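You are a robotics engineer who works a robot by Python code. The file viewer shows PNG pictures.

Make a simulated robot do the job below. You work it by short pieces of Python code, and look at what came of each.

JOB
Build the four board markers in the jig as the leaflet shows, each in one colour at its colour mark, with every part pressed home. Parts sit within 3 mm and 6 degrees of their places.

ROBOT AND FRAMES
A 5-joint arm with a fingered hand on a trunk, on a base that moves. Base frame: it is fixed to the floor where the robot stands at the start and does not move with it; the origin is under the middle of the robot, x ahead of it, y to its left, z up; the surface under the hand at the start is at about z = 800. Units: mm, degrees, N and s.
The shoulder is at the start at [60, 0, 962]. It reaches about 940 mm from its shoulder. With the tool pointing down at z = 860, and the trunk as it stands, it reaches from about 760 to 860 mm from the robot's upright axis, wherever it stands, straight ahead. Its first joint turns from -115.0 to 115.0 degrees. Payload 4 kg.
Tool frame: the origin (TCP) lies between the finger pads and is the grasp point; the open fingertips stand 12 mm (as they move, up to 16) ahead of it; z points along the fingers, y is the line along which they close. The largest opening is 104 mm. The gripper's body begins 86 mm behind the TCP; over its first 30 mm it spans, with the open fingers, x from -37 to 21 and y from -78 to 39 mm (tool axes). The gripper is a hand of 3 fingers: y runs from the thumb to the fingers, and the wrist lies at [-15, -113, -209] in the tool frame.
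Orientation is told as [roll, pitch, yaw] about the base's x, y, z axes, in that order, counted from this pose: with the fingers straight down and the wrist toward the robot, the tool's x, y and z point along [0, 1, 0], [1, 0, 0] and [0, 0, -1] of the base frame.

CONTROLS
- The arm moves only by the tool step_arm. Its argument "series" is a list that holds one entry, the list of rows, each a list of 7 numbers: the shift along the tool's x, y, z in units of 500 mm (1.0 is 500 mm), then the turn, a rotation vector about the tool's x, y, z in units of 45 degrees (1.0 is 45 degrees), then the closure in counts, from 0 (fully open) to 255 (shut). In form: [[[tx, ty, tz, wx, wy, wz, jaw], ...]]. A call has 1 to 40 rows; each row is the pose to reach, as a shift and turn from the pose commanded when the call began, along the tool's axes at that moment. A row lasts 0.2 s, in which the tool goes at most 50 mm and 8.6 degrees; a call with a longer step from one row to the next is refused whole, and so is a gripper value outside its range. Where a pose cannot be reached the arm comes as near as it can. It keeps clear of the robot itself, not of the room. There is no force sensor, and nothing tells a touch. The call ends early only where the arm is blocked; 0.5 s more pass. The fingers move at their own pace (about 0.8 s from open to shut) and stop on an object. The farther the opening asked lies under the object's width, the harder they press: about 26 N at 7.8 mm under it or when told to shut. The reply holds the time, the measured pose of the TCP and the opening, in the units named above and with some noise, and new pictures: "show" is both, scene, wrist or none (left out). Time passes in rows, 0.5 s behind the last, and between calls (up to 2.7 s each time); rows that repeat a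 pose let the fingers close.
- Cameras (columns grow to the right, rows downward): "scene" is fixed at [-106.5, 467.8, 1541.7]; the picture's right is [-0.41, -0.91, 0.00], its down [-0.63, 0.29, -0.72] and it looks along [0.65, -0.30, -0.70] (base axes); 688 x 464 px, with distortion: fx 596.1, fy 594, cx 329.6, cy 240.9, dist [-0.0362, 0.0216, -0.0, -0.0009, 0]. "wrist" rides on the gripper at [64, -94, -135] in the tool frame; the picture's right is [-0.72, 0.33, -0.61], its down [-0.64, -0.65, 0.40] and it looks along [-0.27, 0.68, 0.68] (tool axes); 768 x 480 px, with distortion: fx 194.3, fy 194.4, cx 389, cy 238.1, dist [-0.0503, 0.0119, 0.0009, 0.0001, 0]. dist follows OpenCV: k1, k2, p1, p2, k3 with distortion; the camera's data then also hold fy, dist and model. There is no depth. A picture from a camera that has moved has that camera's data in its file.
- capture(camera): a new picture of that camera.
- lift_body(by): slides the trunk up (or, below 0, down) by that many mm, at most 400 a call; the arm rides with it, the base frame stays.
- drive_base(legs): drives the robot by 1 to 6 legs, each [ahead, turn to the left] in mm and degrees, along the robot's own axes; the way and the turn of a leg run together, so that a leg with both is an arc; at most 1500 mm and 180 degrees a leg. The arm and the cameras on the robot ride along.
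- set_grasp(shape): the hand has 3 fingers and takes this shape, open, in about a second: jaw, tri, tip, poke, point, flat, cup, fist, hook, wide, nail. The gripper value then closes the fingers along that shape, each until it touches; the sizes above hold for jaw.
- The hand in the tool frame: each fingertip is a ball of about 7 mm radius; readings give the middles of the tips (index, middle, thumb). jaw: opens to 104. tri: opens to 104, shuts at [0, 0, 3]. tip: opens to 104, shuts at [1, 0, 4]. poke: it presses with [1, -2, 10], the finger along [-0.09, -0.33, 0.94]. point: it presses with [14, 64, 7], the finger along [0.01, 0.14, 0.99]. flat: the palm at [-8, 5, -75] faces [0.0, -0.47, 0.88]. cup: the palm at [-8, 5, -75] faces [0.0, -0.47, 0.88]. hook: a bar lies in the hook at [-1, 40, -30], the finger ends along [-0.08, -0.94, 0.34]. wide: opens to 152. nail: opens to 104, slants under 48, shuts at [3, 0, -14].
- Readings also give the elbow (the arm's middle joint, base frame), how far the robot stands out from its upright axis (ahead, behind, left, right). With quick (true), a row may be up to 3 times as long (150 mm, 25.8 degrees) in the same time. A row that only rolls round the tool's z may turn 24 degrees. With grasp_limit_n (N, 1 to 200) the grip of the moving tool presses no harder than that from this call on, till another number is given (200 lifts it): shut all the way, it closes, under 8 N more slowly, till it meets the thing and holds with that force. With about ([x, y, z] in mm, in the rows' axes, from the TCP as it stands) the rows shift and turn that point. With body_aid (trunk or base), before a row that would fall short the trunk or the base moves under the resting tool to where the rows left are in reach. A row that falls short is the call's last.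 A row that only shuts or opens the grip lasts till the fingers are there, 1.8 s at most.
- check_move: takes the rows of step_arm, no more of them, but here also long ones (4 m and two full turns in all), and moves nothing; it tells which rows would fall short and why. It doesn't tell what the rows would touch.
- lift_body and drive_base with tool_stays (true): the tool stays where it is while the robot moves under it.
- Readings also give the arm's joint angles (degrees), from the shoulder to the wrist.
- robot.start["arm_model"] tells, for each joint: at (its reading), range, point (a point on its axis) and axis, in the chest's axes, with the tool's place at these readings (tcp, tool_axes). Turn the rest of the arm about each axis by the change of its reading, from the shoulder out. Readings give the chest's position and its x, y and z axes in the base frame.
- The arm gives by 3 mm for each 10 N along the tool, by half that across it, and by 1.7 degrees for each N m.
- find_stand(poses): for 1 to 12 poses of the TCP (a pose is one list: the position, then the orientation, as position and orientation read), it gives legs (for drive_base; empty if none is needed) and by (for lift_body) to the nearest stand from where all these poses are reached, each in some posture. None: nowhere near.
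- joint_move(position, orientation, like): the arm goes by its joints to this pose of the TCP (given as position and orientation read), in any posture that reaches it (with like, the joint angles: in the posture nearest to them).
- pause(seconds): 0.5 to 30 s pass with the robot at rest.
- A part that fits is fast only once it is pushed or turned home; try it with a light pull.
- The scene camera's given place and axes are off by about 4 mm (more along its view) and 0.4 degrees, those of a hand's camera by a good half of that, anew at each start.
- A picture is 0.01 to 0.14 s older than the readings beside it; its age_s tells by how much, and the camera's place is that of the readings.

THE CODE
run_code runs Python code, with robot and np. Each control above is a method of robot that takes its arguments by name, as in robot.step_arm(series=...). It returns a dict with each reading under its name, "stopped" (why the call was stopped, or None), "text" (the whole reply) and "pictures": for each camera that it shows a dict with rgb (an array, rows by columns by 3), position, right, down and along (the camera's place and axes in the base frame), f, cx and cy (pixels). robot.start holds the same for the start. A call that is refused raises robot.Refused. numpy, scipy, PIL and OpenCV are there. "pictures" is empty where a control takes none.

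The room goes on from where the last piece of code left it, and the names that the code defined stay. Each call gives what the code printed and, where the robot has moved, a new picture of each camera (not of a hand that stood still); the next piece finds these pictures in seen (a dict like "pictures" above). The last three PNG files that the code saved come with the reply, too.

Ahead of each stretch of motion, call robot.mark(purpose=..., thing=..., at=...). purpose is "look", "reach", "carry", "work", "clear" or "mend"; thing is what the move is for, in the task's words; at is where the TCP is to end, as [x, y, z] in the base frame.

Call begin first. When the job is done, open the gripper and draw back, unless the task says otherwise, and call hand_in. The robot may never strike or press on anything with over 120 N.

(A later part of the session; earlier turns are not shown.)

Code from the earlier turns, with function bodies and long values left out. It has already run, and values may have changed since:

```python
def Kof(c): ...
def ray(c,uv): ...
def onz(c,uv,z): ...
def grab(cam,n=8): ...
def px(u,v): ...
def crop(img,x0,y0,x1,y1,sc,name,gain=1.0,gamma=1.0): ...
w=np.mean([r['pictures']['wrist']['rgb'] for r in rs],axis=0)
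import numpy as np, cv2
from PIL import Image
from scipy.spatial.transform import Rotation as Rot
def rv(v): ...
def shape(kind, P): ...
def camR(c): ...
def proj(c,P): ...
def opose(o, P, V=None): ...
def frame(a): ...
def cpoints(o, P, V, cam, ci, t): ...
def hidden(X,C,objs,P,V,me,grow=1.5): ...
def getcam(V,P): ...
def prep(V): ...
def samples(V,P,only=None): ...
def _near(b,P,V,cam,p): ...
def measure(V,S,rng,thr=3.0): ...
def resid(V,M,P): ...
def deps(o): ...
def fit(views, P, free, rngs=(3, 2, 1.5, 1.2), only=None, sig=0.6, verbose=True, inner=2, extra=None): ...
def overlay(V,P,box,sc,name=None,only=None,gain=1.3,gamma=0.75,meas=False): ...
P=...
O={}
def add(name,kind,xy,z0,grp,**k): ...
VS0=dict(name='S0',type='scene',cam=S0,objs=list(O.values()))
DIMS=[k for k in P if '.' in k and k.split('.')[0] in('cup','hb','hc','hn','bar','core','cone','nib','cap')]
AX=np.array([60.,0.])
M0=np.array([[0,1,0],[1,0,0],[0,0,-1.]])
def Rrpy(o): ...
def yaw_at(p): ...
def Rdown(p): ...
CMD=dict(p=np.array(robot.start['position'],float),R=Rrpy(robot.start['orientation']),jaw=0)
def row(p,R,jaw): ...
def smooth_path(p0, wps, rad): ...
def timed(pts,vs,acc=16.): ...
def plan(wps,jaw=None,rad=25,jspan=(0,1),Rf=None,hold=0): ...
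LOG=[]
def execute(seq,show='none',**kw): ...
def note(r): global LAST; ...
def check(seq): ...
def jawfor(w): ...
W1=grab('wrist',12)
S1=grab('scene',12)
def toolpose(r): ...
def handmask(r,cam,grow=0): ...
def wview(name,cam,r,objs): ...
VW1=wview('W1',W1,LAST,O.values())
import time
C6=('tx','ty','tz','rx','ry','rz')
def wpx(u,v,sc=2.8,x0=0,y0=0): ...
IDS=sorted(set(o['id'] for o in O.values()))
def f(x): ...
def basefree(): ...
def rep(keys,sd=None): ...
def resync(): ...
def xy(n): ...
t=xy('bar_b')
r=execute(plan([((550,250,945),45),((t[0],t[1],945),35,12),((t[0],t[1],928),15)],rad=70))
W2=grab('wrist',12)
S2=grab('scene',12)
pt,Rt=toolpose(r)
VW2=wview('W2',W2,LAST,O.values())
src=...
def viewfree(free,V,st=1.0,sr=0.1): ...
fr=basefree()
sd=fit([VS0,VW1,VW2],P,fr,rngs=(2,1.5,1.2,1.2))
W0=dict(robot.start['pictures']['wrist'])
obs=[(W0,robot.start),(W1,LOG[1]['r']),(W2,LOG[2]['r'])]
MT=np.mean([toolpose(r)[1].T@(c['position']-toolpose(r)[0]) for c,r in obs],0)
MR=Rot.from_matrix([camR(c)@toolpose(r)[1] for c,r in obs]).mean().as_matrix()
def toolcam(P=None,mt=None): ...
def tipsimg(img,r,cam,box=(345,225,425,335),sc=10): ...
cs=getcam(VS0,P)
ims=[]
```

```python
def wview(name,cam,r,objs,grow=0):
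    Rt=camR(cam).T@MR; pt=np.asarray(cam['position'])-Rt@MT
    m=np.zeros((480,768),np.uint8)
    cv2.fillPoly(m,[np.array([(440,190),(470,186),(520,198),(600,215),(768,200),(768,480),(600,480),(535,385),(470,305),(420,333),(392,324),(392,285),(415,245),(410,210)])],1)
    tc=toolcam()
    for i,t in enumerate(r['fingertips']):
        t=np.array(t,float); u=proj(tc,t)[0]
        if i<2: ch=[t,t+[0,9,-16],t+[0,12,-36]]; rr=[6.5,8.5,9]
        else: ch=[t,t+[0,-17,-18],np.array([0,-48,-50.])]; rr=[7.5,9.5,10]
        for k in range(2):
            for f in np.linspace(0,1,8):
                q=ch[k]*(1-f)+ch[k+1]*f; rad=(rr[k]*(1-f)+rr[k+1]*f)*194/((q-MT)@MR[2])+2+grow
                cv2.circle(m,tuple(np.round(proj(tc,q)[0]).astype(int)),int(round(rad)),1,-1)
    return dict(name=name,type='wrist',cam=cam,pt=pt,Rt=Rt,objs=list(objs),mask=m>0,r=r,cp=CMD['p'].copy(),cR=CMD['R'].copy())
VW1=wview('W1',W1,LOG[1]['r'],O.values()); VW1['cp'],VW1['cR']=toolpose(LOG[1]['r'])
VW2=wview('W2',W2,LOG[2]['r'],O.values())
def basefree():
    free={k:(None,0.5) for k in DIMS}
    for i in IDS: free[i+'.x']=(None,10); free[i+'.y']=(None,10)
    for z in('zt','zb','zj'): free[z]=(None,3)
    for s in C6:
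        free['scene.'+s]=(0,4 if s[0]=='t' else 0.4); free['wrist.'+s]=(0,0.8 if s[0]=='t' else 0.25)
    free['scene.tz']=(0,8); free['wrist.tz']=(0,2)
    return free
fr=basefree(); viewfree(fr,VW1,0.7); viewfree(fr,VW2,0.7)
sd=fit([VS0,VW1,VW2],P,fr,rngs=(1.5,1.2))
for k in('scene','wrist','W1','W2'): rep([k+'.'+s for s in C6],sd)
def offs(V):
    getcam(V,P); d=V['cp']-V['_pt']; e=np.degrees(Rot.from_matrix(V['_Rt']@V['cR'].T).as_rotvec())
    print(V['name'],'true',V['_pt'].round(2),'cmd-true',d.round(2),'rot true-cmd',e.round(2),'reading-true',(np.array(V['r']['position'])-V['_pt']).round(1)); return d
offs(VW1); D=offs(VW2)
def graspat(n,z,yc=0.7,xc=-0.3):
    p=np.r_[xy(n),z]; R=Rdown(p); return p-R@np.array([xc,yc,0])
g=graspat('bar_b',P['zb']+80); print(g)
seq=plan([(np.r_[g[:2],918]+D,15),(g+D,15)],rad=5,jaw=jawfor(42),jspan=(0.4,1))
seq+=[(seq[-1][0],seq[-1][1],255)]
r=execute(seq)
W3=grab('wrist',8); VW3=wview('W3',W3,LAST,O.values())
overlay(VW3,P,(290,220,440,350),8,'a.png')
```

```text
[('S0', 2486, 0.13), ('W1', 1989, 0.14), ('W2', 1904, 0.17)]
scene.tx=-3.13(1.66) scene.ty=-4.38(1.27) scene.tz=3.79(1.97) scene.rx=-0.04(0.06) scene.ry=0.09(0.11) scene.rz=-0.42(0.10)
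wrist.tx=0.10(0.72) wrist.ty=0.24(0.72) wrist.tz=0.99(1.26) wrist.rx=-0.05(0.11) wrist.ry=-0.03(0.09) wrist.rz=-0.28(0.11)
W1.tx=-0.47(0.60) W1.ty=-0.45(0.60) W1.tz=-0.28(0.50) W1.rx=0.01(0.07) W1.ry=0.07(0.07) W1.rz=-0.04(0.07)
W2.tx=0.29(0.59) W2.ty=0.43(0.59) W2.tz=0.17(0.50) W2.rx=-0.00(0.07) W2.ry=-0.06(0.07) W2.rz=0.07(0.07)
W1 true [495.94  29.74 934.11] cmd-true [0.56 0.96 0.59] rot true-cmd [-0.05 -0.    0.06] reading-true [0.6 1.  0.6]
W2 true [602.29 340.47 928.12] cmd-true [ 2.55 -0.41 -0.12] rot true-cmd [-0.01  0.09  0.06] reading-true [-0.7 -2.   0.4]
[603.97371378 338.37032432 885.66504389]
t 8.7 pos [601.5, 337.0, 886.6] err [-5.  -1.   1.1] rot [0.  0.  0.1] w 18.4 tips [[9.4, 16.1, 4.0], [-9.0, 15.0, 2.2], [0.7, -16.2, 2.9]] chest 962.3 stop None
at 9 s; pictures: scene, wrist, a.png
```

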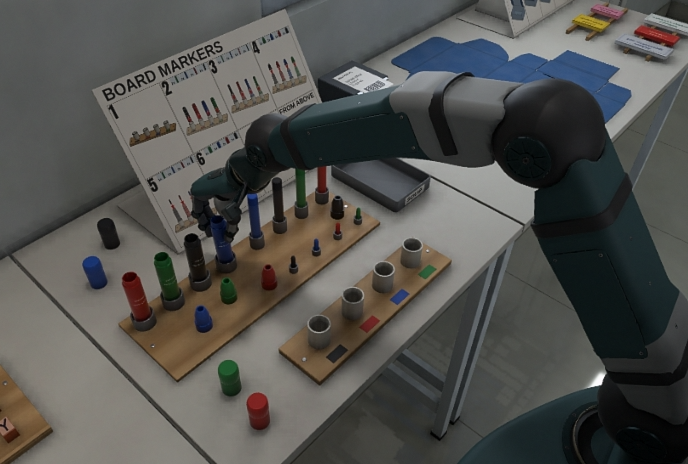

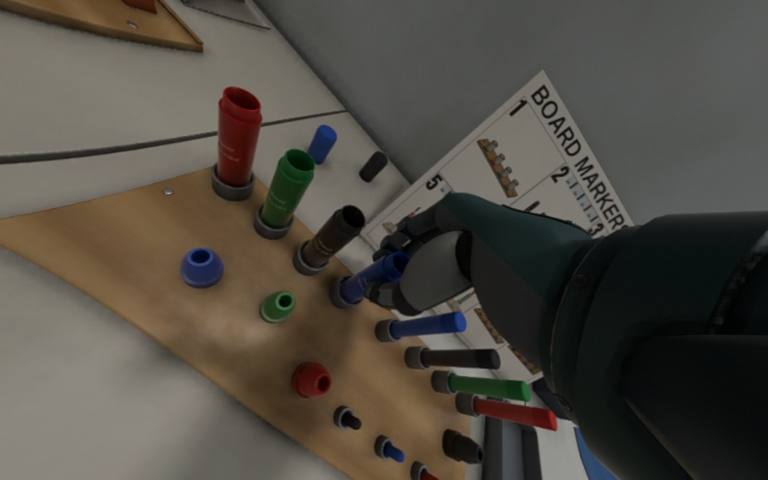

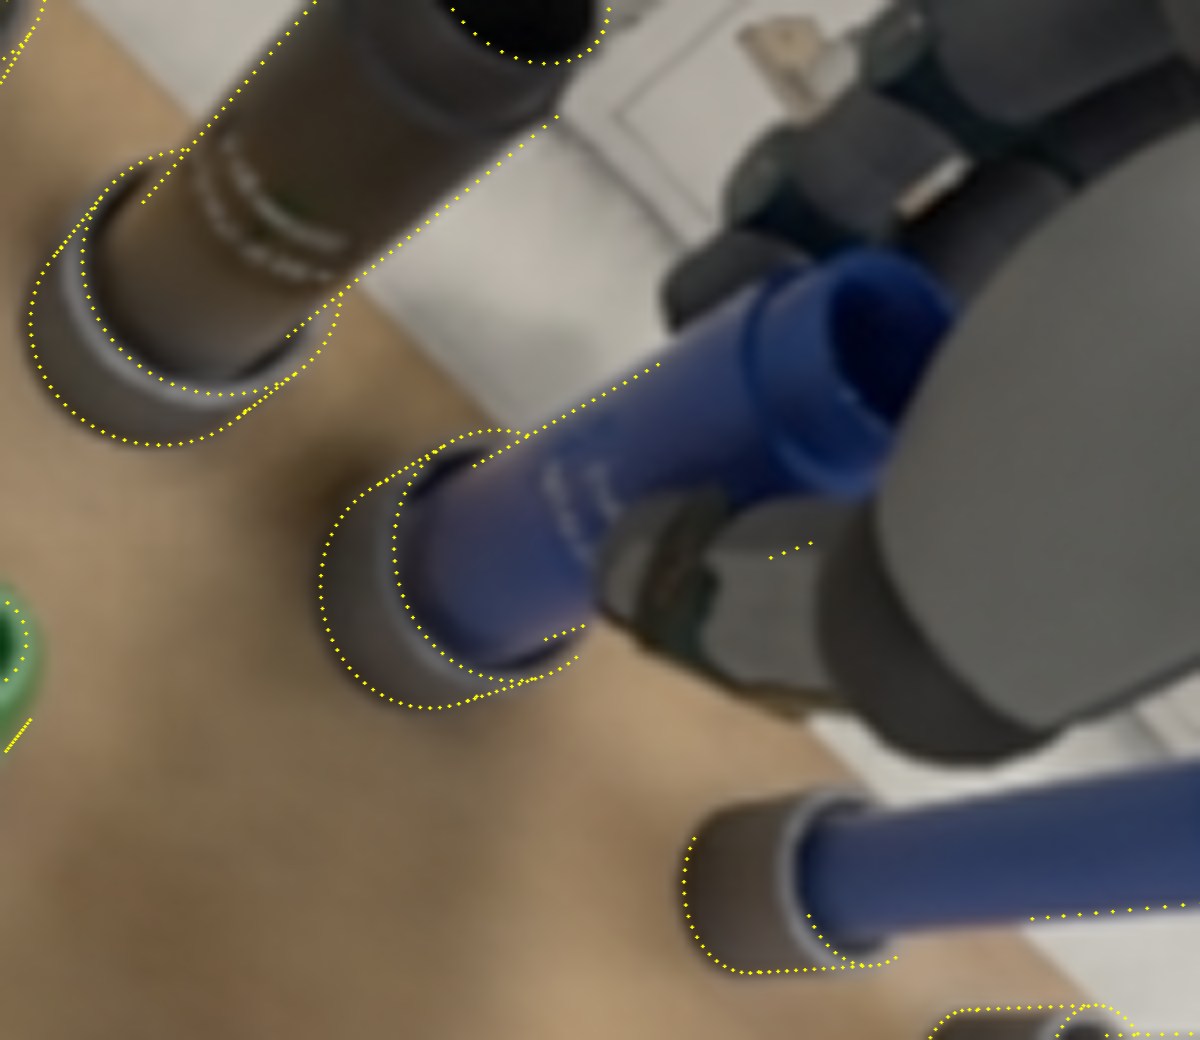

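```python
def locate(V,rngs=(3,2,1.3),only=None,st=1.5,sr=0.15):
    fr=viewfree({},V,st,sr)
    only=only or [o['name'] for o in V['objs'] if not o.get('hand')]
    fit([V],P,fr,rngs=rngs,only=only); print('   corr',[round(float(P[k]),2) for k in fr]); return offs(V)
VW3['objs']=[o for o in O.values() if o['name']!='bar_b']+[dict(O['bar_b'],nofit=True)]
D=locate(VW3)
robot.mark(purpose='carry',thing='blue barrel',at=[*map(float,xy('cup_b').round(0)),889])
c=graspat('cup_b',P['zj']+P['cup.H']+80+8); print(c)
p0=CMD['p'].copy()
seq=plan([(p0+[0,0,32],18,3),(p0+[0,0,68],30,30),(np.r_[c[:2],953],45,12),(c+[0.5,0.9,0.5],15)])
r=execute(seq)
W4=grab('wrist',12); S4=grab('scene',12)
crop(W4['rgb'],290,220,440,350,8,'a.png',1.3,0.75)
crop(S4['rgb'],340,170,440,310,8,'b.png',1.3,0.75)
```

```text
[('W3', 1995, 0.2)]
   corr [1.5, -0.07, -0.39, 0.02, -0.01, 0.07]
W3 true [603.89 337.94 885.68] cmd-true [ 2.64  0.02 -0.14] rot true-cmd [-0.05 -0.06  0.21] reading-true [-2.4 -0.9  0.9]
[455.16179399 119.12829643 937.64223394]
t 11.4 pos [453.5, 120.0, 940.3] err [-2.2 -0.   2.2] rot [-0.2  0.   0.2] w 15.7 tips [[10.1, 16.4, 3.8], [-8.3, 14.4, 3.4], [1.6, -16.3, 1.2]] chest 962.3 stop None
at 11 s; pictures: scene, wrist, a.png, b.png
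```

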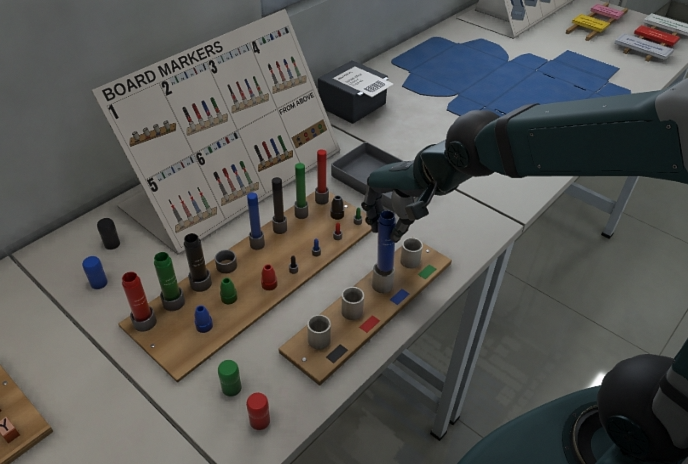

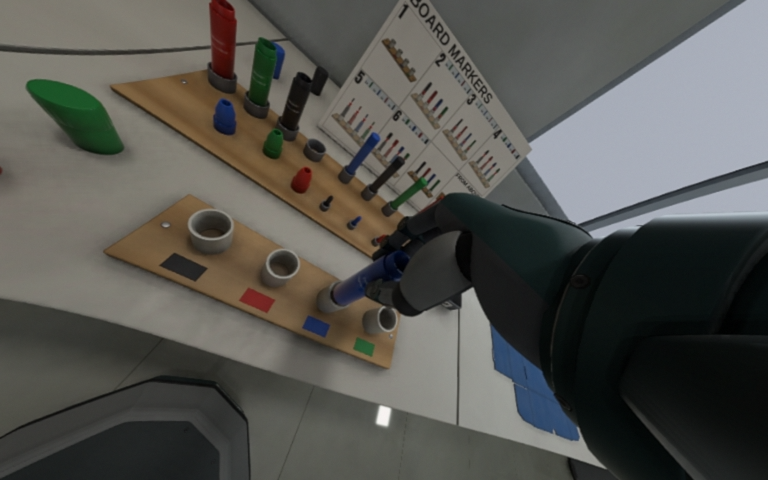

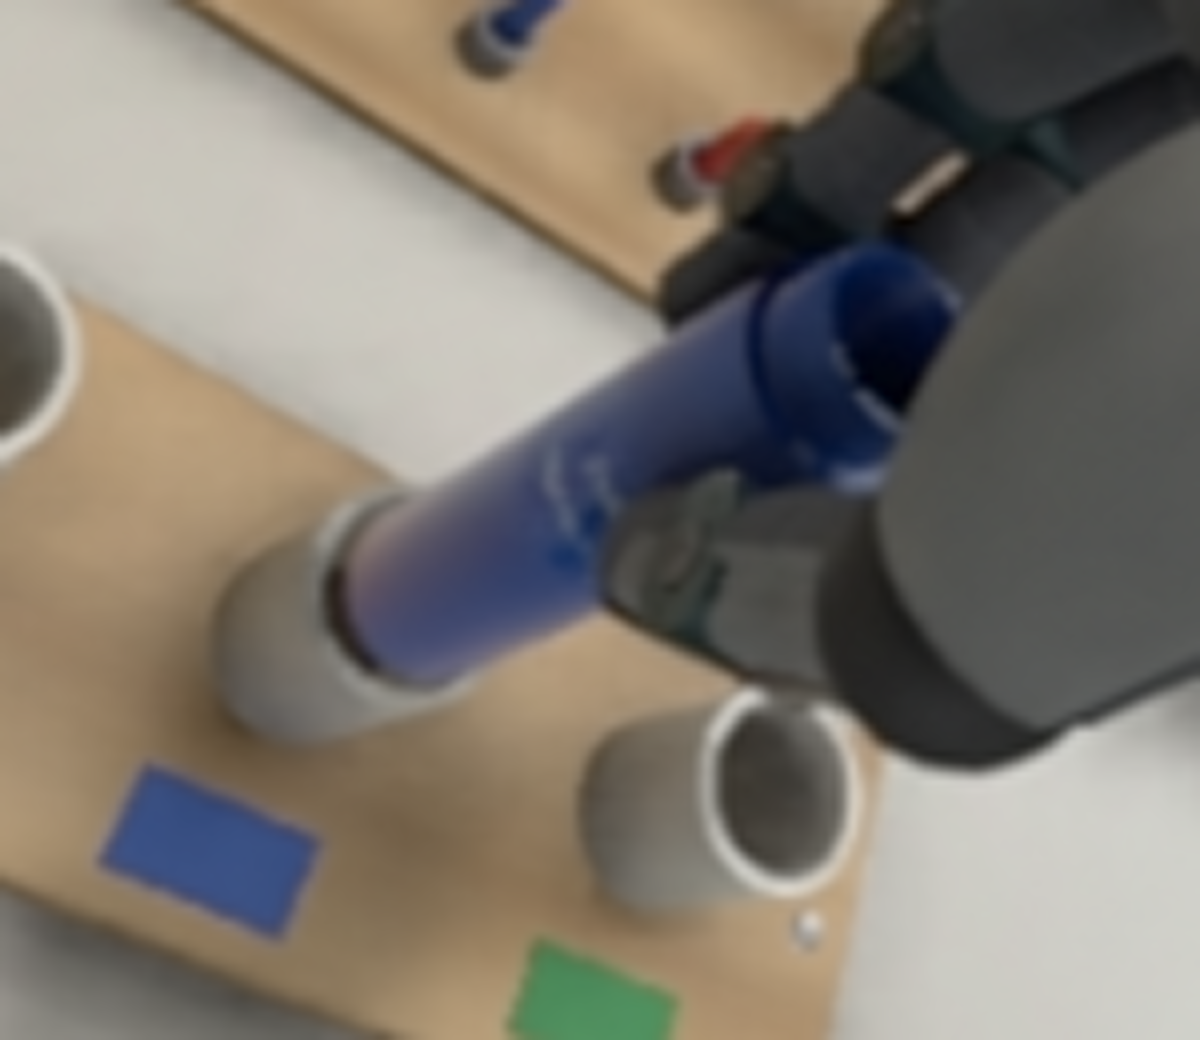

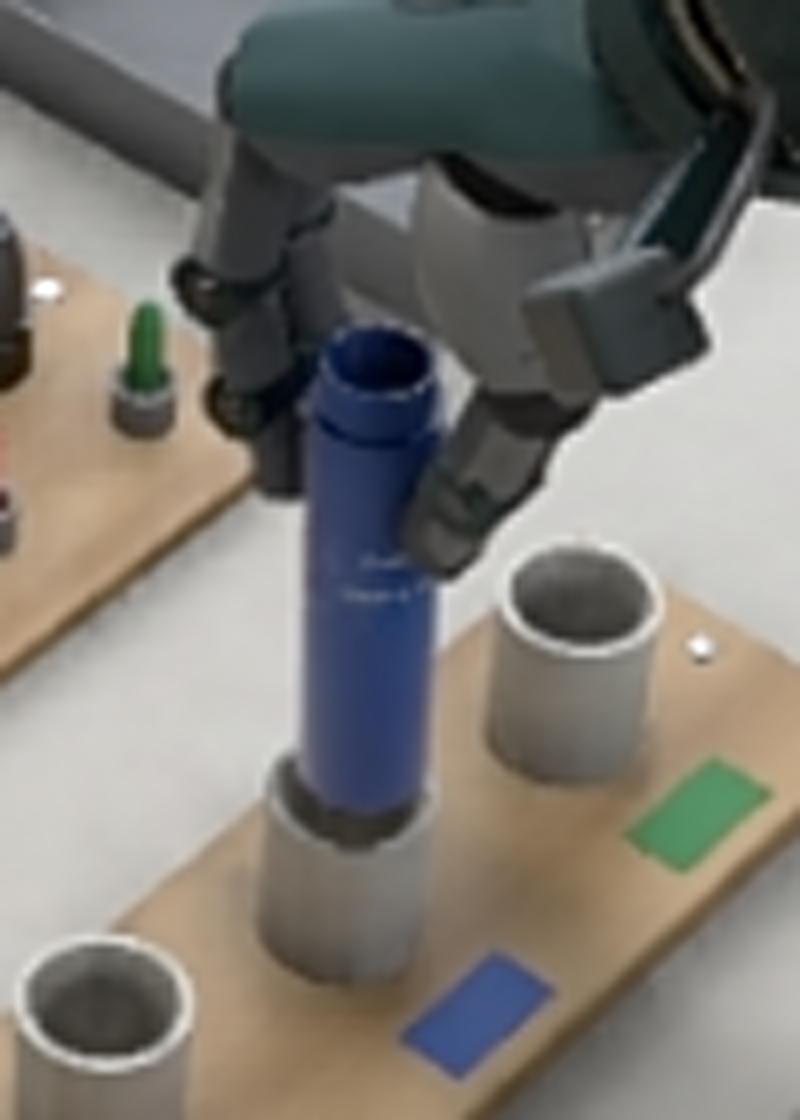

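```python
src=open('vis.py').read()
src=src.replace("""            if V.get('mask') is not None:""","""            if V.get('caps') is not None: ok&=~caphide(X,cam['position'],V['caps'])
            if V.get('mask') is not None and not o.get('held'):""")
src+='''
def caphide(X,C,caps):
    D=C-X; L=np.linalg.norm(D,axis=1); D=D/L[:,None]; h=np.zeros(len(X),bool)
    q=caps[None,:,:3]-X[:,None,:]; t=np.clip((q*D[:,None,:]).sum(2),0,L[:,None])
    return (np.linalg.norm(q-t[...,None]*D[:,None,:],axis=2)<caps[None,:,3]).any(1)
'''
open('vis.py','w').write(src); exec(src)
def handballs(r,scene=False,m=1.5):
    T=[np.array(t,float) for t in r['fingertips']]; ch=[]
    for i in(0,1):
        t=T[i]; ch+= [(t,6,t+[0,7,-16],7.5),(t+[0,7,-16],8.5,t+[0,17,-38],9),(t+[0,17,-38],9,np.array([t[0],24,-80.]),9.5)]
    t=T[2]; ip=t+[0,-15,-13]; mc=np.array([0,-44,-46.])
    ch+=[(t,7.5,ip,9),(ip,9.5,mc,9.5),(mc,11,np.array([2,-38,-62.]),16),(np.array([2,-38,-62.]),16,np.array([0,-28,-92.]),15)]
    if scene:
        ch+=[(np.array([-3,20,-92.]),24,np.array([-10,-60,-130.]),28),(np.array([-10,-60,-130.]),32,np.array([-15,-113,-209.]),50),(np.array([66,-97,-140.]),17,np.array([66,-97,-141.]),17),(np.array([66,-97,-140.]),8,np.array([5,-90,-150.]),9),(np.array([-15,-113,-209.]),50,np.array([-15,-450,-330.]),55)]
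    B=[]
    for a,ra,b,rb in ch:
        for f in np.linspace(0,1,max(2,int(np.linalg.norm(b-a)/(0.4*min(ra,rb)))+1)): B.append(np.r_[a*(1-f)+b*f,ra*(1-f)+rb*f+m*(1.6 if scene else 1)])
    return np.array(B)
def setcaps(V,VW):
    getcam(VW,P); B=handballs(VW['r'],V['type']=='scene'); V['caps']=np.c_[VW['_pt']+B[:,:3]@VW['_Rt'].T,B[:,3]]
def drawballs(V,box,sc):
    a=overlay(V,P,box,sc); cam=getcam(V,P); m=np.zeros(a.shape[:2],np.uint8)
    for b in V['caps']:
        d=b[:3]-cam['position']; L=np.linalg.norm(d); d/=L; u,v=frame(d); th=np.linspace(0,2*np.pi,24)
        q=proj(cam,b[:3]+b[3]*(np.cos(th)[:,None]*u+np.sin(th)[:,None]*v)); cv2.fillPoly(m,[((q-box[:2]+.5)*sc).astype(np.int32)],1)
    cs,_=cv2.findContours(m,cv2.RETR_LIST,cv2.CHAIN_APPROX_NONE); cv2.drawContours(a,cs,-1,(255,0,255),1); return a
def mkheld(n,VW,h):
    o=O[n]; o.update(id='H'+n,z0=['H'+n+'.z'],held=True,grp='held'); getcam(VW,P)
    q=VW['_pt']+VW['_Rt']@np.array([-0.3,0.7,h]); i=o['id']
    P[i+'.x'],P[i+'.y'],P[i+'.z']=q; P[i+'.ax']=P[i+'.ay']=0.
    return o
VW4=wview('W4',W4,LAST,O.values()); o=mkheld('bar_b',VW4,80.2); D=locate(VW4,only=[n for n in O if n!='bar_b']); o=mkheld('bar_b',VW4,80.2)
VS4=dict(name='S4',type='scene',cam=S4,objs=list(O.values())); setcaps(VW4,VW4); setcaps(VS4,VW4)
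i=o['id']; fr={i+'.x':(None,3),i+'.y':(None,3),i+'.z':(None,1.0),i+'.ax':(0,3),i+'.ay':(0,3)}
sd=fit([VW4,VS4],P,fr,rngs=(2.5,2,1.5,1.2),only=['bar_b']); rep(fr,sd); print(xy('cup_b'))
Image.fromarray(drawballs(VW4,(290,220,440,350),8)).save('a.png');Image.fromarray(drawballs(VS4,(340,170,440,310),8)).save('b.png')
```

```text
[('W4', 1900, 0.17)]
   corr [-0.94, 0.8, 0.03, -0.01, 0.11, -0.04]
W4 true [451.91 119.24 939.07] cmd-true [ 3.75  0.79 -0.93] rot true-cmd [-0.2   0.08  0.25] reading-true [1.6 0.8 1.2]
[('W4', 106, 0.16), ('S4', 111, 0.21)]
Hbar_b.x=453.21(0.28) Hbar_b.y=118.77(0.16) Hbar_b.z=858.47(0.47) Hbar_b.ax=2.28(0.26) Hbar_b.ay=1.43(0.16)
[455.91491399 119.01511396]
at 11 s; pictures: a.png, b.png
```

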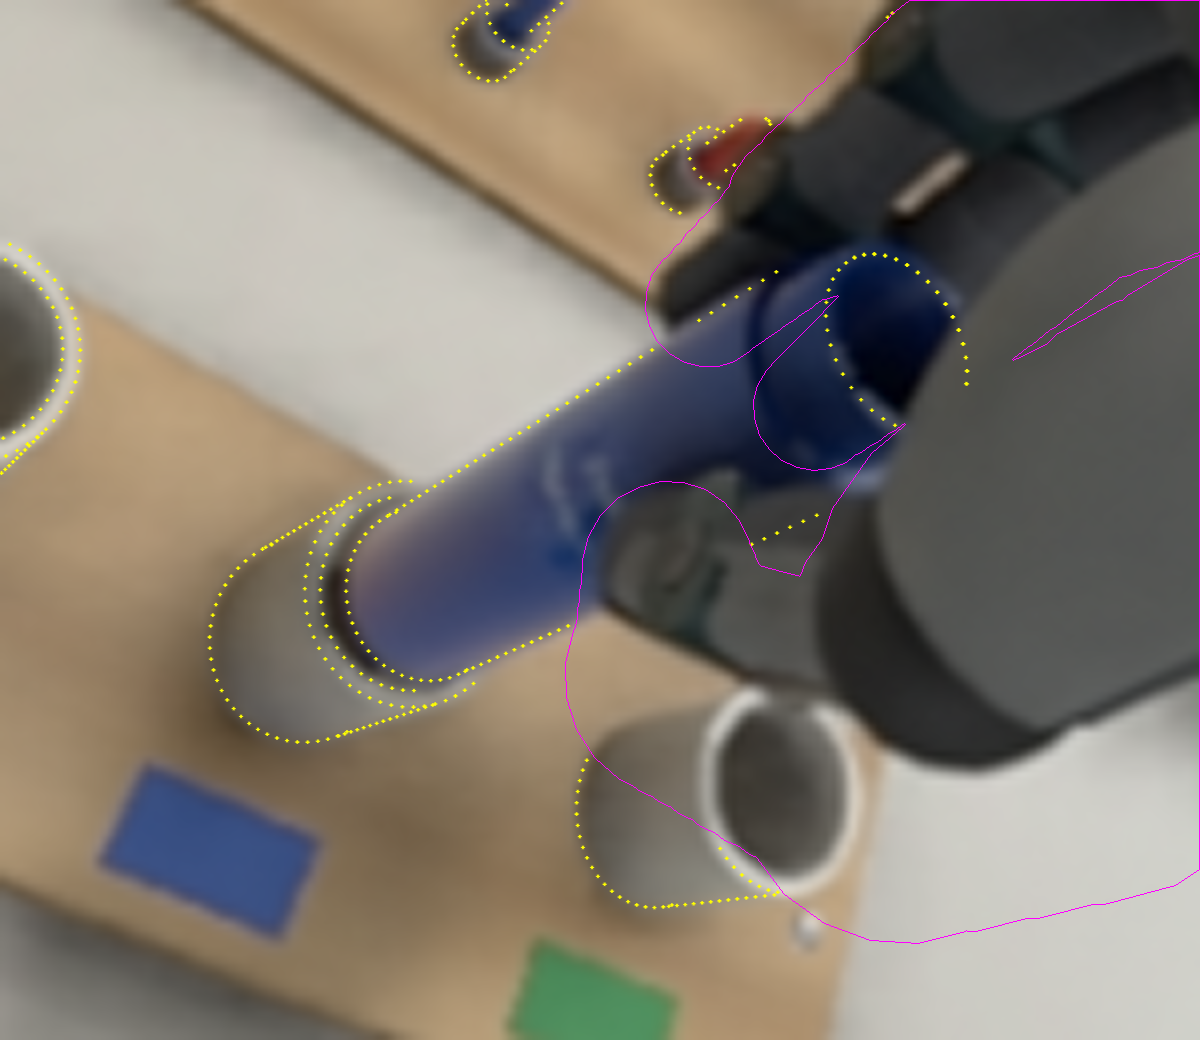

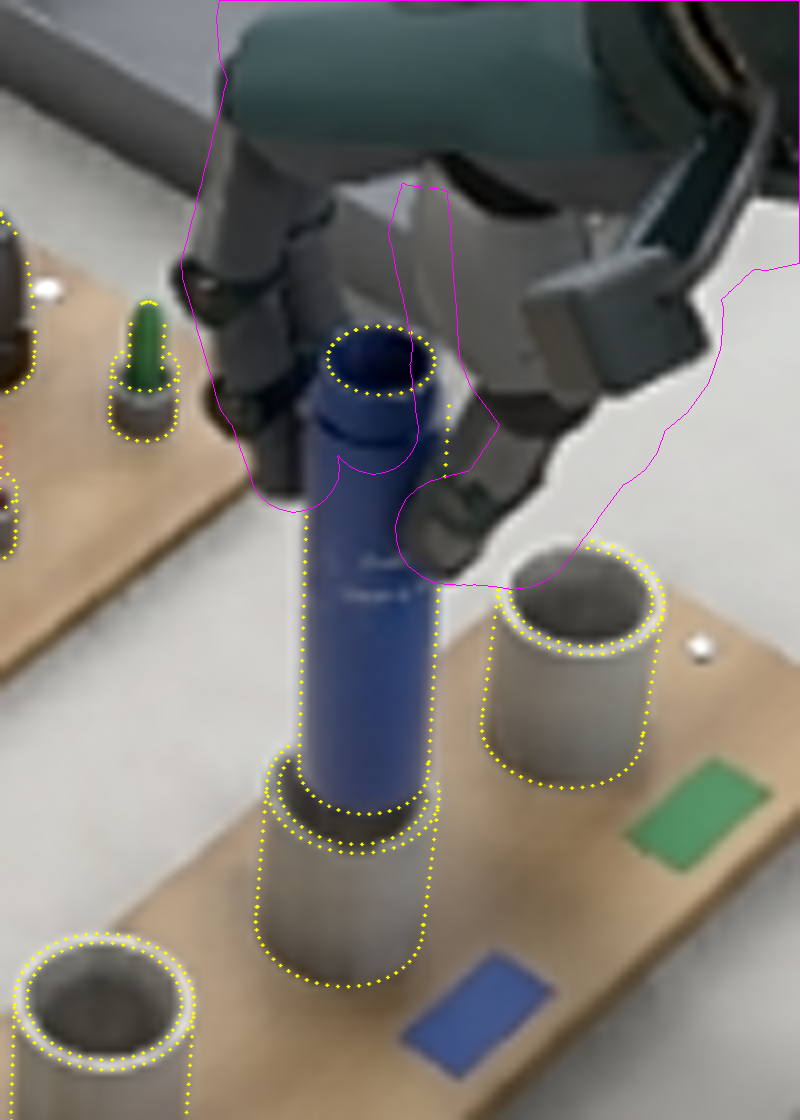

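```python
from scipy.optimize import brentq
orig=dict(name='bar_b',kind='bar',id='hb_b',z0=['zb'],grp='bar b')
for V in(VS0,VW1,VW2): V['objs']=[dict(o) if o['name']!='bar_b' else dict(orig) for o in V['objs']]
VW3['objs']=[dict(o) if o['name']!='bar_b' else dict(orig,nofit=True) for o in VW3['objs']]
for V in(VW4,VS4): V['objs']=[dict(o) for o in V['objs']]
def handballs(r,scene=False,m=1.5):
    T=[np.array(t,float) for t in r['fingertips']]; ch=[]
    for i in(0,1):
        t=T[i]; ch+= [(t,5.7,t+[0,9,-16],7.5),(t+[0,9,-16],8.5,t+[0,19,-38],9),(t+[0,19,-38],9,np.array([t[0],24,-80.]),9.5)]
    t=T[2]; ip=t+[0,-10,-15]; mc=np.array([3,-33,-44.])
    ch+=[(t,7.5,ip,8.5),(ip,8.5,mc,8.5),(mc,10,np.array([3,-28,-60.]),15),(np.array([3,-28,-60.]),15,np.array([0,-24,-92.]),15)]
    if scene:
        ch+=[(np.array([-3,20,-92.]),24,np.array([-10,-60,-130.]),28),(np.array([-10,-60,-130.]),32,np.array([-15,-113,-209.]),50),(np.array([66,-97,-140.]),17,np.array([66,-97,-141.]),17),(np.array([66,-97,-140.]),8,np.array([5,-90,-150.]),9),(np.array([-15,-113,-209.]),50,np.array([-15,-450,-330.]),55)]
    B=[]
    for a,ra,b,rb in ch:
        for f in np.linspace(0,1,max(2,int(np.linalg.norm(b-a)/(0.4*min(ra,rb)))+1)): B.append(np.r_[a*(1-f)+b*f,ra*(1-f)+rb*f+m*(1.6 if scene else 1)])
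    return np.array(B)
setcaps(VW4,VW4); setcaps(VS4,VW4)
fr=basefree()
for V in(VW1,VW2,VW3,VW4): viewfree(fr,V,0.9,0.1)
i='Hbar_b'; fh={i+'.x':(None,3),i+'.y':(None,3),i+'.z':(None,1.0),i+'.ax':(0,3),i+'.ay':(0,3)}; fr.update(fh)
t=time.time(); sd=fit([VS0,VW1,VW2,VW3,VW4,VS4],P,fr,rngs=(1.5,1.2)); print(time.time()-t)
rep(DIMS+['zt','zb','zj'])
for k in('scene','wrist','W1','W2','W3','W4'): rep([k+'.'+s for s in C6],sd)
rep(fh,sd)
for V in(VW1,VW2,VW3,VW4): D=offs(V)
for c in 'krbg': print(xy('cup_'+c).round(2))
WT=np.array([-15,-113,-209.]); DT=np.array([0,0.6018,0.7986])
def Rup(p,a_t):
    # hand orientation at TCP p that holds the tool-frame axis a_t upright
    a=M0@np.asarray(a_t)/np.linalg.norm(a_t); ax=np.cross(a,[0,0,1.]); s=np.linalg.norm(ax)
    T=Rot.from_rotvec(ax/max(s,1e-12)*np.arctan2(s,a[2])).as_matrix()@M0
    def f(y):
        R=rv([0,0,y])@T; w=(p+R@WT)[:2]-AX; d=(R@DT)[:2]; return w[0]*d[1]-w[1]*d[0]
    y0=yaw_at(p); return rv([0,0,brentq(f,y0-60,y0+60)])@T
def inhand(n,VW):
    b,a=opose(O[n],P); getcam(VW,P)
    return VW['cR'].T@(b-VW['_pt']), VW['cR'].T@a
def tcpfor(foot,b_t,a_t):
    p=np.array(foot)+[0,0,b_t[2]]
    for k in range(5): p=np.asarray(foot)-Rup(p,a_t)@b_t
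    return p
b_t,a_t=inhand('bar_b',VW4); print(b_t,a_t)
p=tcpfor(np.r_[xy('cup_b'),P['zj']+P['cup.H']+4],b_t,a_t)+D; print(p,CMD['p'],Rot.from_matrix(Rup(p,a_t)@M0.T).as_euler('xyz',degrees=True),yaw_at(p))
Image.fromarray(drawballs(VW4,(290,220,440,350),7)).save('a.png')
```

```text
[('S0', 2487, 0.13), ('W1', 1991, 0.14), ('W2', 1910, 0.18), ('W3', 1999, 0.19), ('W4', 2001, 0.15), ('S4', 2452, 0.14)]
19.41199254989624
cup.R=17.11 cup.H=40.13 cup.Ri=14.70 hb.R=17.20 hb.H=24.28 hc.R=12.38 hc.H=28.49 hn.R=7.61 hn.H=15.43 bar.R=12.74 bar.Hs=98.50 bar.Rn=9.77 bar.H=105.51 bar.Ri=9.69 core.R=8.15 core.H=112.82 cone.R=12.82 cone.H1=12.18 cone.R2=12.87 cone.R3=10.13 cone.H2=32.81 cone.Rt=4.94 cone.H=42.32 cone.Ri=4.80 nib.R=3.80 nib.H1=31.82 nib.Rt=1.13 nib.H=34.55 cap.R=13.82 cap.H1=45.00 cap.Rt=12.67 cap.H=51.41 zt=798.06 zb=805.79 zj=809.81
scene.tx=-1.87(1.53) scene.ty=-5.61(0.89) scene.tz=4.61(1.87) scene.rx=-0.12(0.03) scene.ry=0.02(0.10) scene.rz=-0.52(0.10)
wrist.tx=-0.06(0.69) wrist.ty=0.34(0.69) wrist.tz=1.16(1.05) wrist.rx=-0.01(0.10) wrist.ry=-0.09(0.07) wrist.rz=-0.36(0.10)
W1.tx=-0.35(0.58) W1.ty=-0.58(0.58) W1.tz=-0.21(0.46) W1.rx=0.02(0.05) W1.ry=0.04(0.06) W1.rz=-0.04(0.05)
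W2.tx=-0.11(0.53) W2.ty=0.24(0.53) W2.tz=0.20(0.45) W2.rx=-0.01(0.05) W2.ry=-0.06(0.06) W2.rz=0.06(0.05)
W3.tx=1.10(0.53) W3.ty=-0.25(0.53) W3.tz=-0.30(0.44) W3.rx=0.01(0.05) W3.ry=-0.02(0.05) W3.rz=0.06(0.05)
W4.tx=-0.81(0.51) W4.ty=0.61(0.51) W4.tz=-0.07(0.46) W4.rx=-0.02(0.05) W4.ry=0.04(0.06) W4.rz=-0.04(0.05)
Hbar_b.x=453.05(1.04) Hbar_b.y=118.82(0.84) Hbar_b.z=858.74(0.78) Hbar_b.ax=2.47(0.28) Hbar_b.ay=1.36(0.16)
W1 true [496.06  29.61 934.18] cmd-true [0.44 1.09 0.52] rot true-cmd [-0.04 -0.03  0.06] reading-true [0.4 1.1 0.5]
W2 true [601.89 340.28 928.16] cmd-true [ 2.95 -0.22 -0.16] rot true-cmd [-0.02  0.09  0.05] reading-true [-0.3 -1.8  0.3]
W3 true [603.49 337.76 885.78] cmd-true [ 3.04  0.21 -0.23] rot true-cmd [-0.07 -0.07  0.2 ] reading-true [-2.  -0.8  0.8]
W4 true [452.03 119.05 938.98] cmd-true [ 3.63  0.98 -0.84] rot true-cmd [-0.2   0.    0.25] reading-true [1.5 0.9 1.3]
[396.32 257.28]
[426.03 188.09]
[455.8  118.92]
[485.56  49.76]
[-0.47863454  0.92545003 80.24130005] [ 0.0119207   0.04767054 -0.99879198]
[454.92700887 118.31619196 933.21271504] [455.66179399 120.02829643 938.14223394] [ 0.6837995  -2.73235613 13.64652971] 14.592582972951048
at 11 s; pictures: a.png
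```

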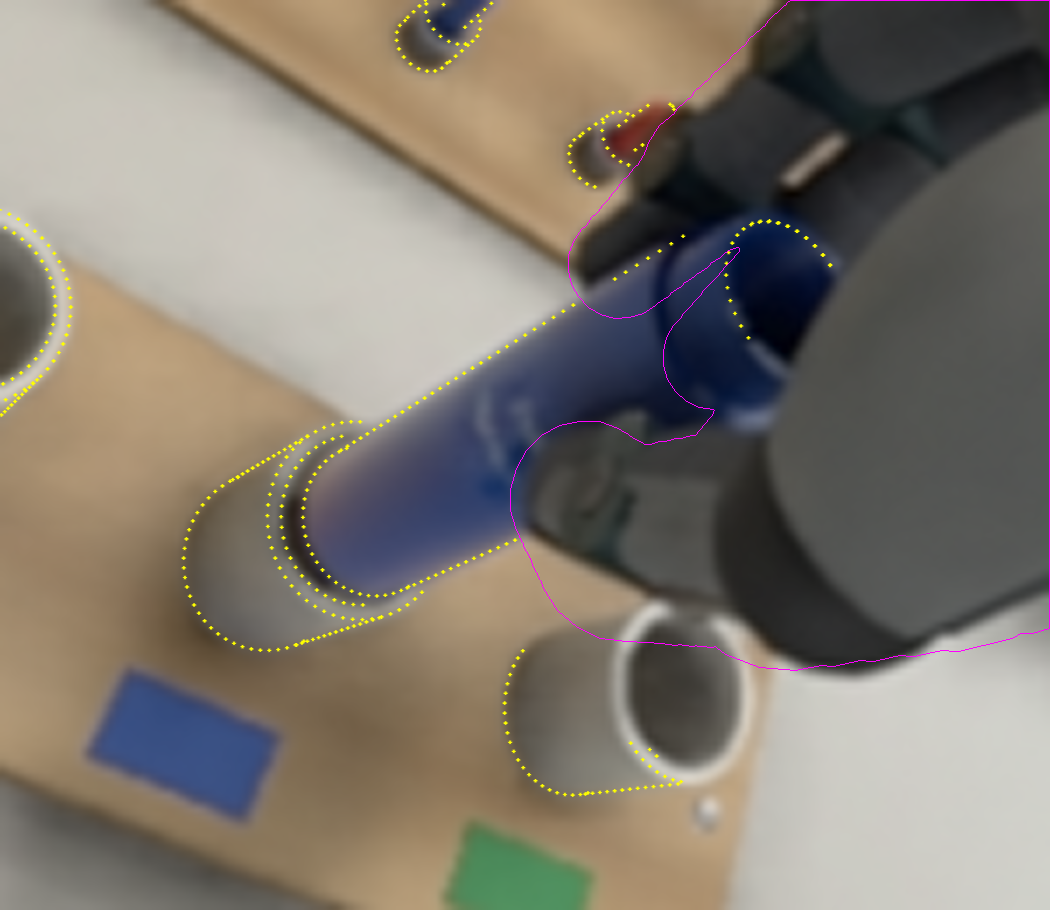

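```python
def seat_plan(tgt,zs,b_t,a_t,D,jaw=None):
    # zs: list of (foot height, speed); the tilt is done within the first leg
    Rf=lambda p:Rup(p,a_t)
    ps=[tcpfor(np.r_[tgt,z],b_t,a_t)+D for z,_ in zs]
    seq=[]; p0,R0=CMD['p'].copy(),CMD['R'].copy(); R1=Rf(ps[0]); E=Rot.from_matrix(R0.T@R1).as_rotvec()
    n=int(max(np.ceil(np.linalg.norm(ps[0]-p0)/zs[0][1]),np.ceil(np.degrees(np.linalg.norm(E))/1.5),1))
    j=CMD['jaw'] if jaw is None else jaw
    for k in range(1,n+1): seq.append((p0+(ps[0]-p0)*k/n,R0@Rot.from_rotvec(E*k/n).as_matrix(),j))
    for a,b,(z,v) in zip(ps[:-1],ps[1:],zs[1:]):
        n=int(max(np.ceil(np.linalg.norm(b-a)/v),1))
        for k in range(1,n+1): q=a+(b-a)*k/n; seq.append((q,Rf(q),j))
    return seq
def mask_scene(VS,VW): setcaps(VS,VW)
NV=[4]
def look(n=8,scene=True,skip=()):
    NV[0]+=1; k=NV[0]
    W=grab('wrist',n); VW=wview('W%d'%k,W,LAST,[dict(o,nofit=True) if (o['name'] in skip) else dict(o) for o in O.values() if not o.get('gone')])
    VW['D']=locate(VW,only=[o['name'] for o in VW['objs'] if not o.get('held')]); setcaps(VW,VW)
    VS=None
    if scene:
        VS=dict(name='S%d'%k,type='scene',cam=grab('scene',n),objs=[dict(o) for o in VW['objs']]); setcaps(VS,VW)
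    return VW,VS
def putheld(n,VW,b_t,a_t):
    i=O[n]['id']; getcam(VW,P); q=VW['_pt']+VW['cR']@b_t; a=VW['cR']@a_t
    P[i+'.x'],P[i+'.y'],P[i+'.z']=q; P[i+'.ax'],P[i+'.ay']=np.degrees(np.arctan2(a[:2],a[2]))
def fitpart(n,views,sxy=3,sz=1.0,sa=3,rngs=(2.5,2,1.5,1.2)):
    i=O[n]['id']; fr={i+'.x':(None,sxy),i+'.y':(None,sxy),i+'.z':(None,sz),i+'.ax':(None,sa),i+'.ay':(None,sa)}
    sd=fit(views,P,fr,rngs=rngs,only=[n]); rep(fr,sd)
def pair(n,VW,VS,name='a.png',only=None,zc=None,hw=45,hs=45):
    p,a=opose(O[n],P); q=p+a*(zc if zc is not None else shape(O[n]['kind'],P)[0][-1][3]/2); ims=[]
    for V,h in((VW,hw),(VS,hs)):
        u=np.round(proj(getcam(V,P),q)[0]).astype(int); sc=int(round(350/h))
        im=overlay(V,P,(u[0]-h,u[1]-h,u[0]+h,u[1]+h),sc,only=only); ims.append(cv2.resize(im,(700,700)))
    Image.fromarray(np.hstack(ims)).save(name)
rim=P['zj']+P['cup.H']
r=execute(seat_plan(xy('cup_b'),[(rim+4,3),(rim-12,5)],b_t,a_t,D))
VW,VS=look(); putheld('bar_b',VW,b_t,a_t); print(opose(O['bar_b'],P)); fitpart('bar_b',[VW,VS]); pair('bar_b',VW,VS,zc=40,hw=50,hs=50)
```

```text
t 13.0 pos [452.2, 118.0, 918.4] err [-2.7 -0.3  1.2] rot [0.1 0.3 0.1] w 16.1 tips [[8.7, 16.1, 4.0], [-8.3, 14.4, 3.4], [1.6, -16.3, 1.2]] chest 962.3 stop None
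[('W5', 1929, 0.15)]
   corr [-0.93, 0.01, -0.16, 0.06, 0.01, -0.09]
W5 true [452.34 117.42 918.38] cmd-true [ 2.58  0.89 -1.17] rot true-cmd [-0.1   0.19 -0.03] reading-true [-0.1  0.6  0. ]
(array([456.8445583 , 119.00988012, 838.27825793]), array([1.16070619e-17, 5.46187120e-18, 1.00000000e+00]))
[('W5', 67, 0.17), ('S5', 72, 0.14)]
Hbar_b.x=455.54(0.88) Hbar_b.y=118.94(0.40) Hbar_b.z=837.77(0.59) Hbar_b.ax=1.26(0.62) Hbar_b.ay=-0.33(0.30)
at 13 s; pictures: scene, wrist, a.png
```

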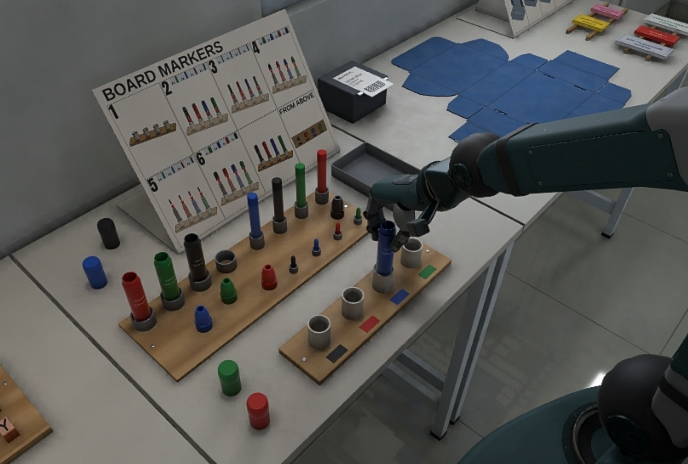

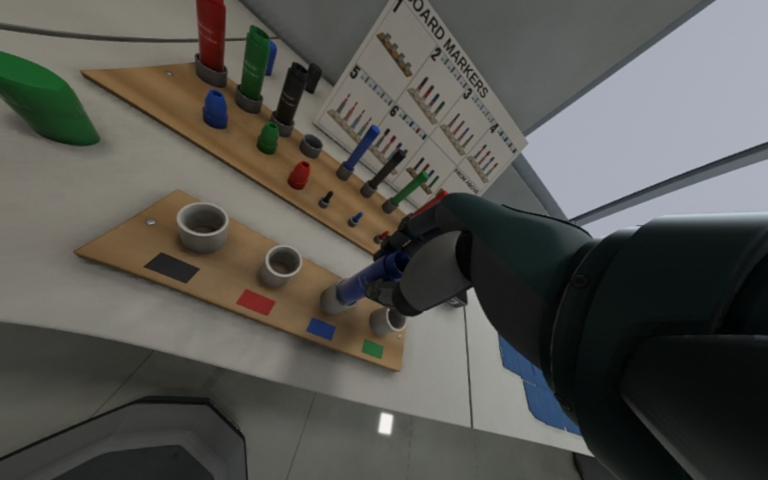

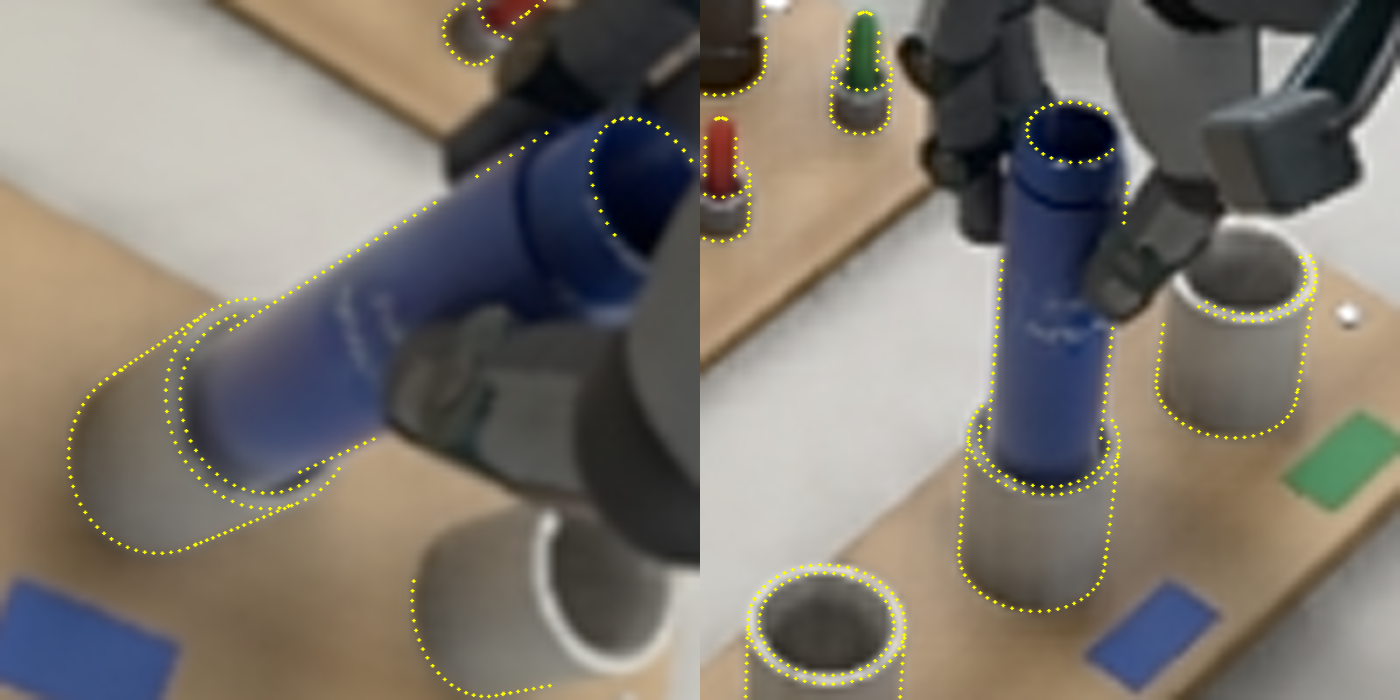

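```python
robot.mark(purpose='work',thing='blue barrel',at=[452,118,890])
D=VW['D'].copy(); D[0]-=0.2
r=execute(seat_plan(xy('cup_b'),[(rim-20,8),(P['zj']+6,8),(P['zj']-5,3)],b_t,a_t,D))
VW,VS=look(); putheld('bar_b',VW,b_t,a_t); print(opose(O['bar_b'],P)); fitpart('bar_b',[VW,VS],sz=3); pair('bar_b',VW,VS,zc=60,hw=50,hs=50)
```

```text
t 14.9 pos [452.6, 118.2, 888.3] err [-1.1 -0.   4.6] rot [ 0.1  0.2 -0.1] w 15.9 tips [[8.5, 14.8, 4.5], [-9.0, 13.8, 2.8], [0.0, -16.6, 3.2]] chest 962.5 stop None
[('W6', 1888, 0.16)]
   corr [-1.37, -0.54, 0.29, 0.1, 0.11, -0.07]
W6 true [451.87 117.64 888.35] cmd-true [ 1.82  0.6  -4.61] rot true-cmd [ 0.    0.   -0.04] reading-true [ 0.7  0.6 -0.1]
(array([456.37005317, 119.22469819, 808.24645138]), array([4.98601619e-18, 8.55263748e-18, 1.00000000e+00]))
[('W6', 44, 0.34), ('S6', 45, 0.24)]
Hbar_b.x=455.09(1.54) Hbar_b.y=119.50(0.72) Hbar_b.z=809.30(0.90) Hbar_b.ax=0.43(0.95) Hbar_b.ay=-0.53(0.48)
at 15 s; pictures: scene, wrist, a.png
```

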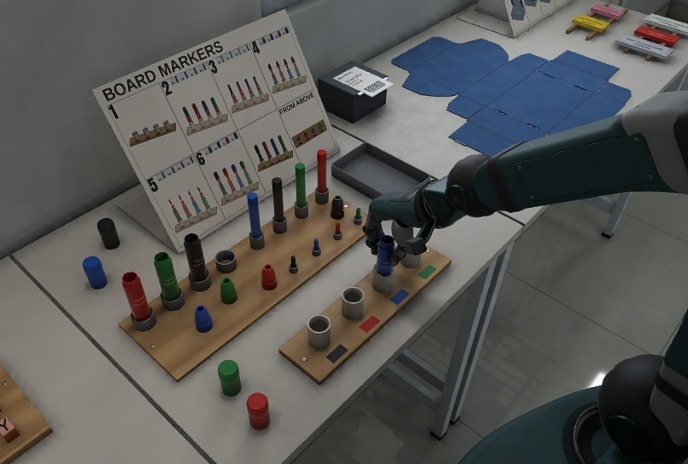

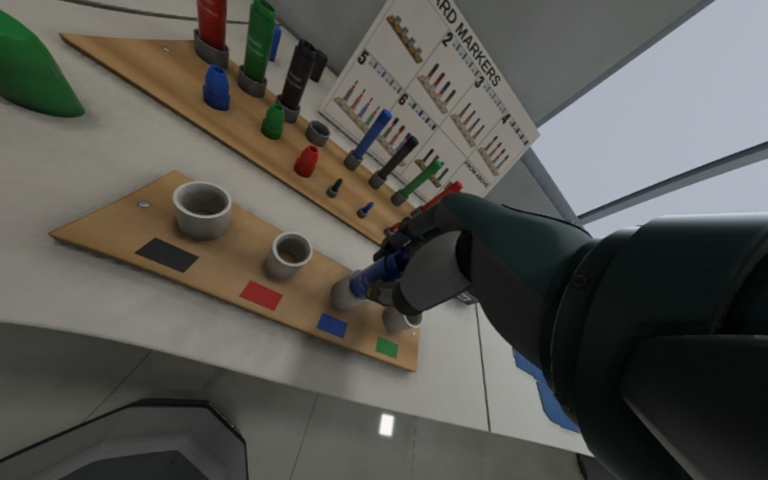

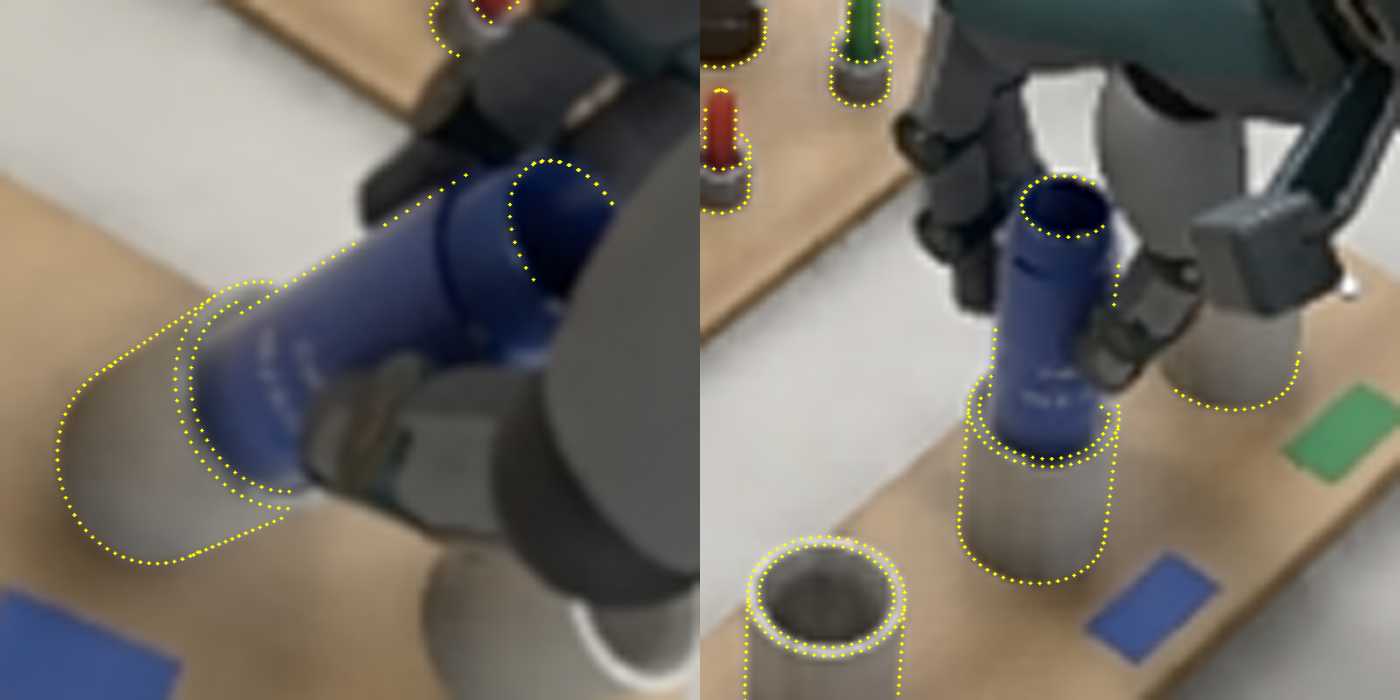

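```python
Dfree=D.copy()
r=execute(seat_plan(xy('cup_b'),[(P['zj']+2.0,3.5)],b_t,a_t,D))
VW,VS=look(); putheld('bar_b',VW,b_t,a_t); print(opose(O['bar_b'],P)); fitpart('bar_b',[VW,VS],sz=3); pair('bar_b',VW,VS,zc=60,hw=50,hs=50)
```

```text
t 15.7 pos [451.7, 116.5, 892.8] err [-2.  -1.7  2.1] rot [-0.1  0.2 -0.2] w 15.8 tips [[8.5, 14.8, 4.5], [-9.0, 13.8, 2.8], [0.0, -16.6, 3.2]] chest 962.3 stop None
[('W7', 1904, 0.15)]
   corr [-0.58, -0.74, 0.72, 0.08, -0.04, -0.07]
W7 true [451.34 117.31 892.02] cmd-true [ 2.35  0.92 -1.27] rot true-cmd [-0.07  0.2  -0.04] reading-true [ 0.4 -0.8  0.8]
(array([455.83866732, 118.89740717, 811.91517503]), array([4.98601619e-18, 8.55263748e-18, 1.00000000e+00]))
[('W7', 46, 0.2), ('S7', 47, 0.18)]
Hbar_b.x=455.06(1.34) Hbar_b.y=119.43(0.62) Hbar_b.z=811.75(0.84) Hbar_b.ax=0.12(0.86) Hbar_b.ay=-0.91(0.40)
at 16 s; pictures: scene, wrist, a.png
```

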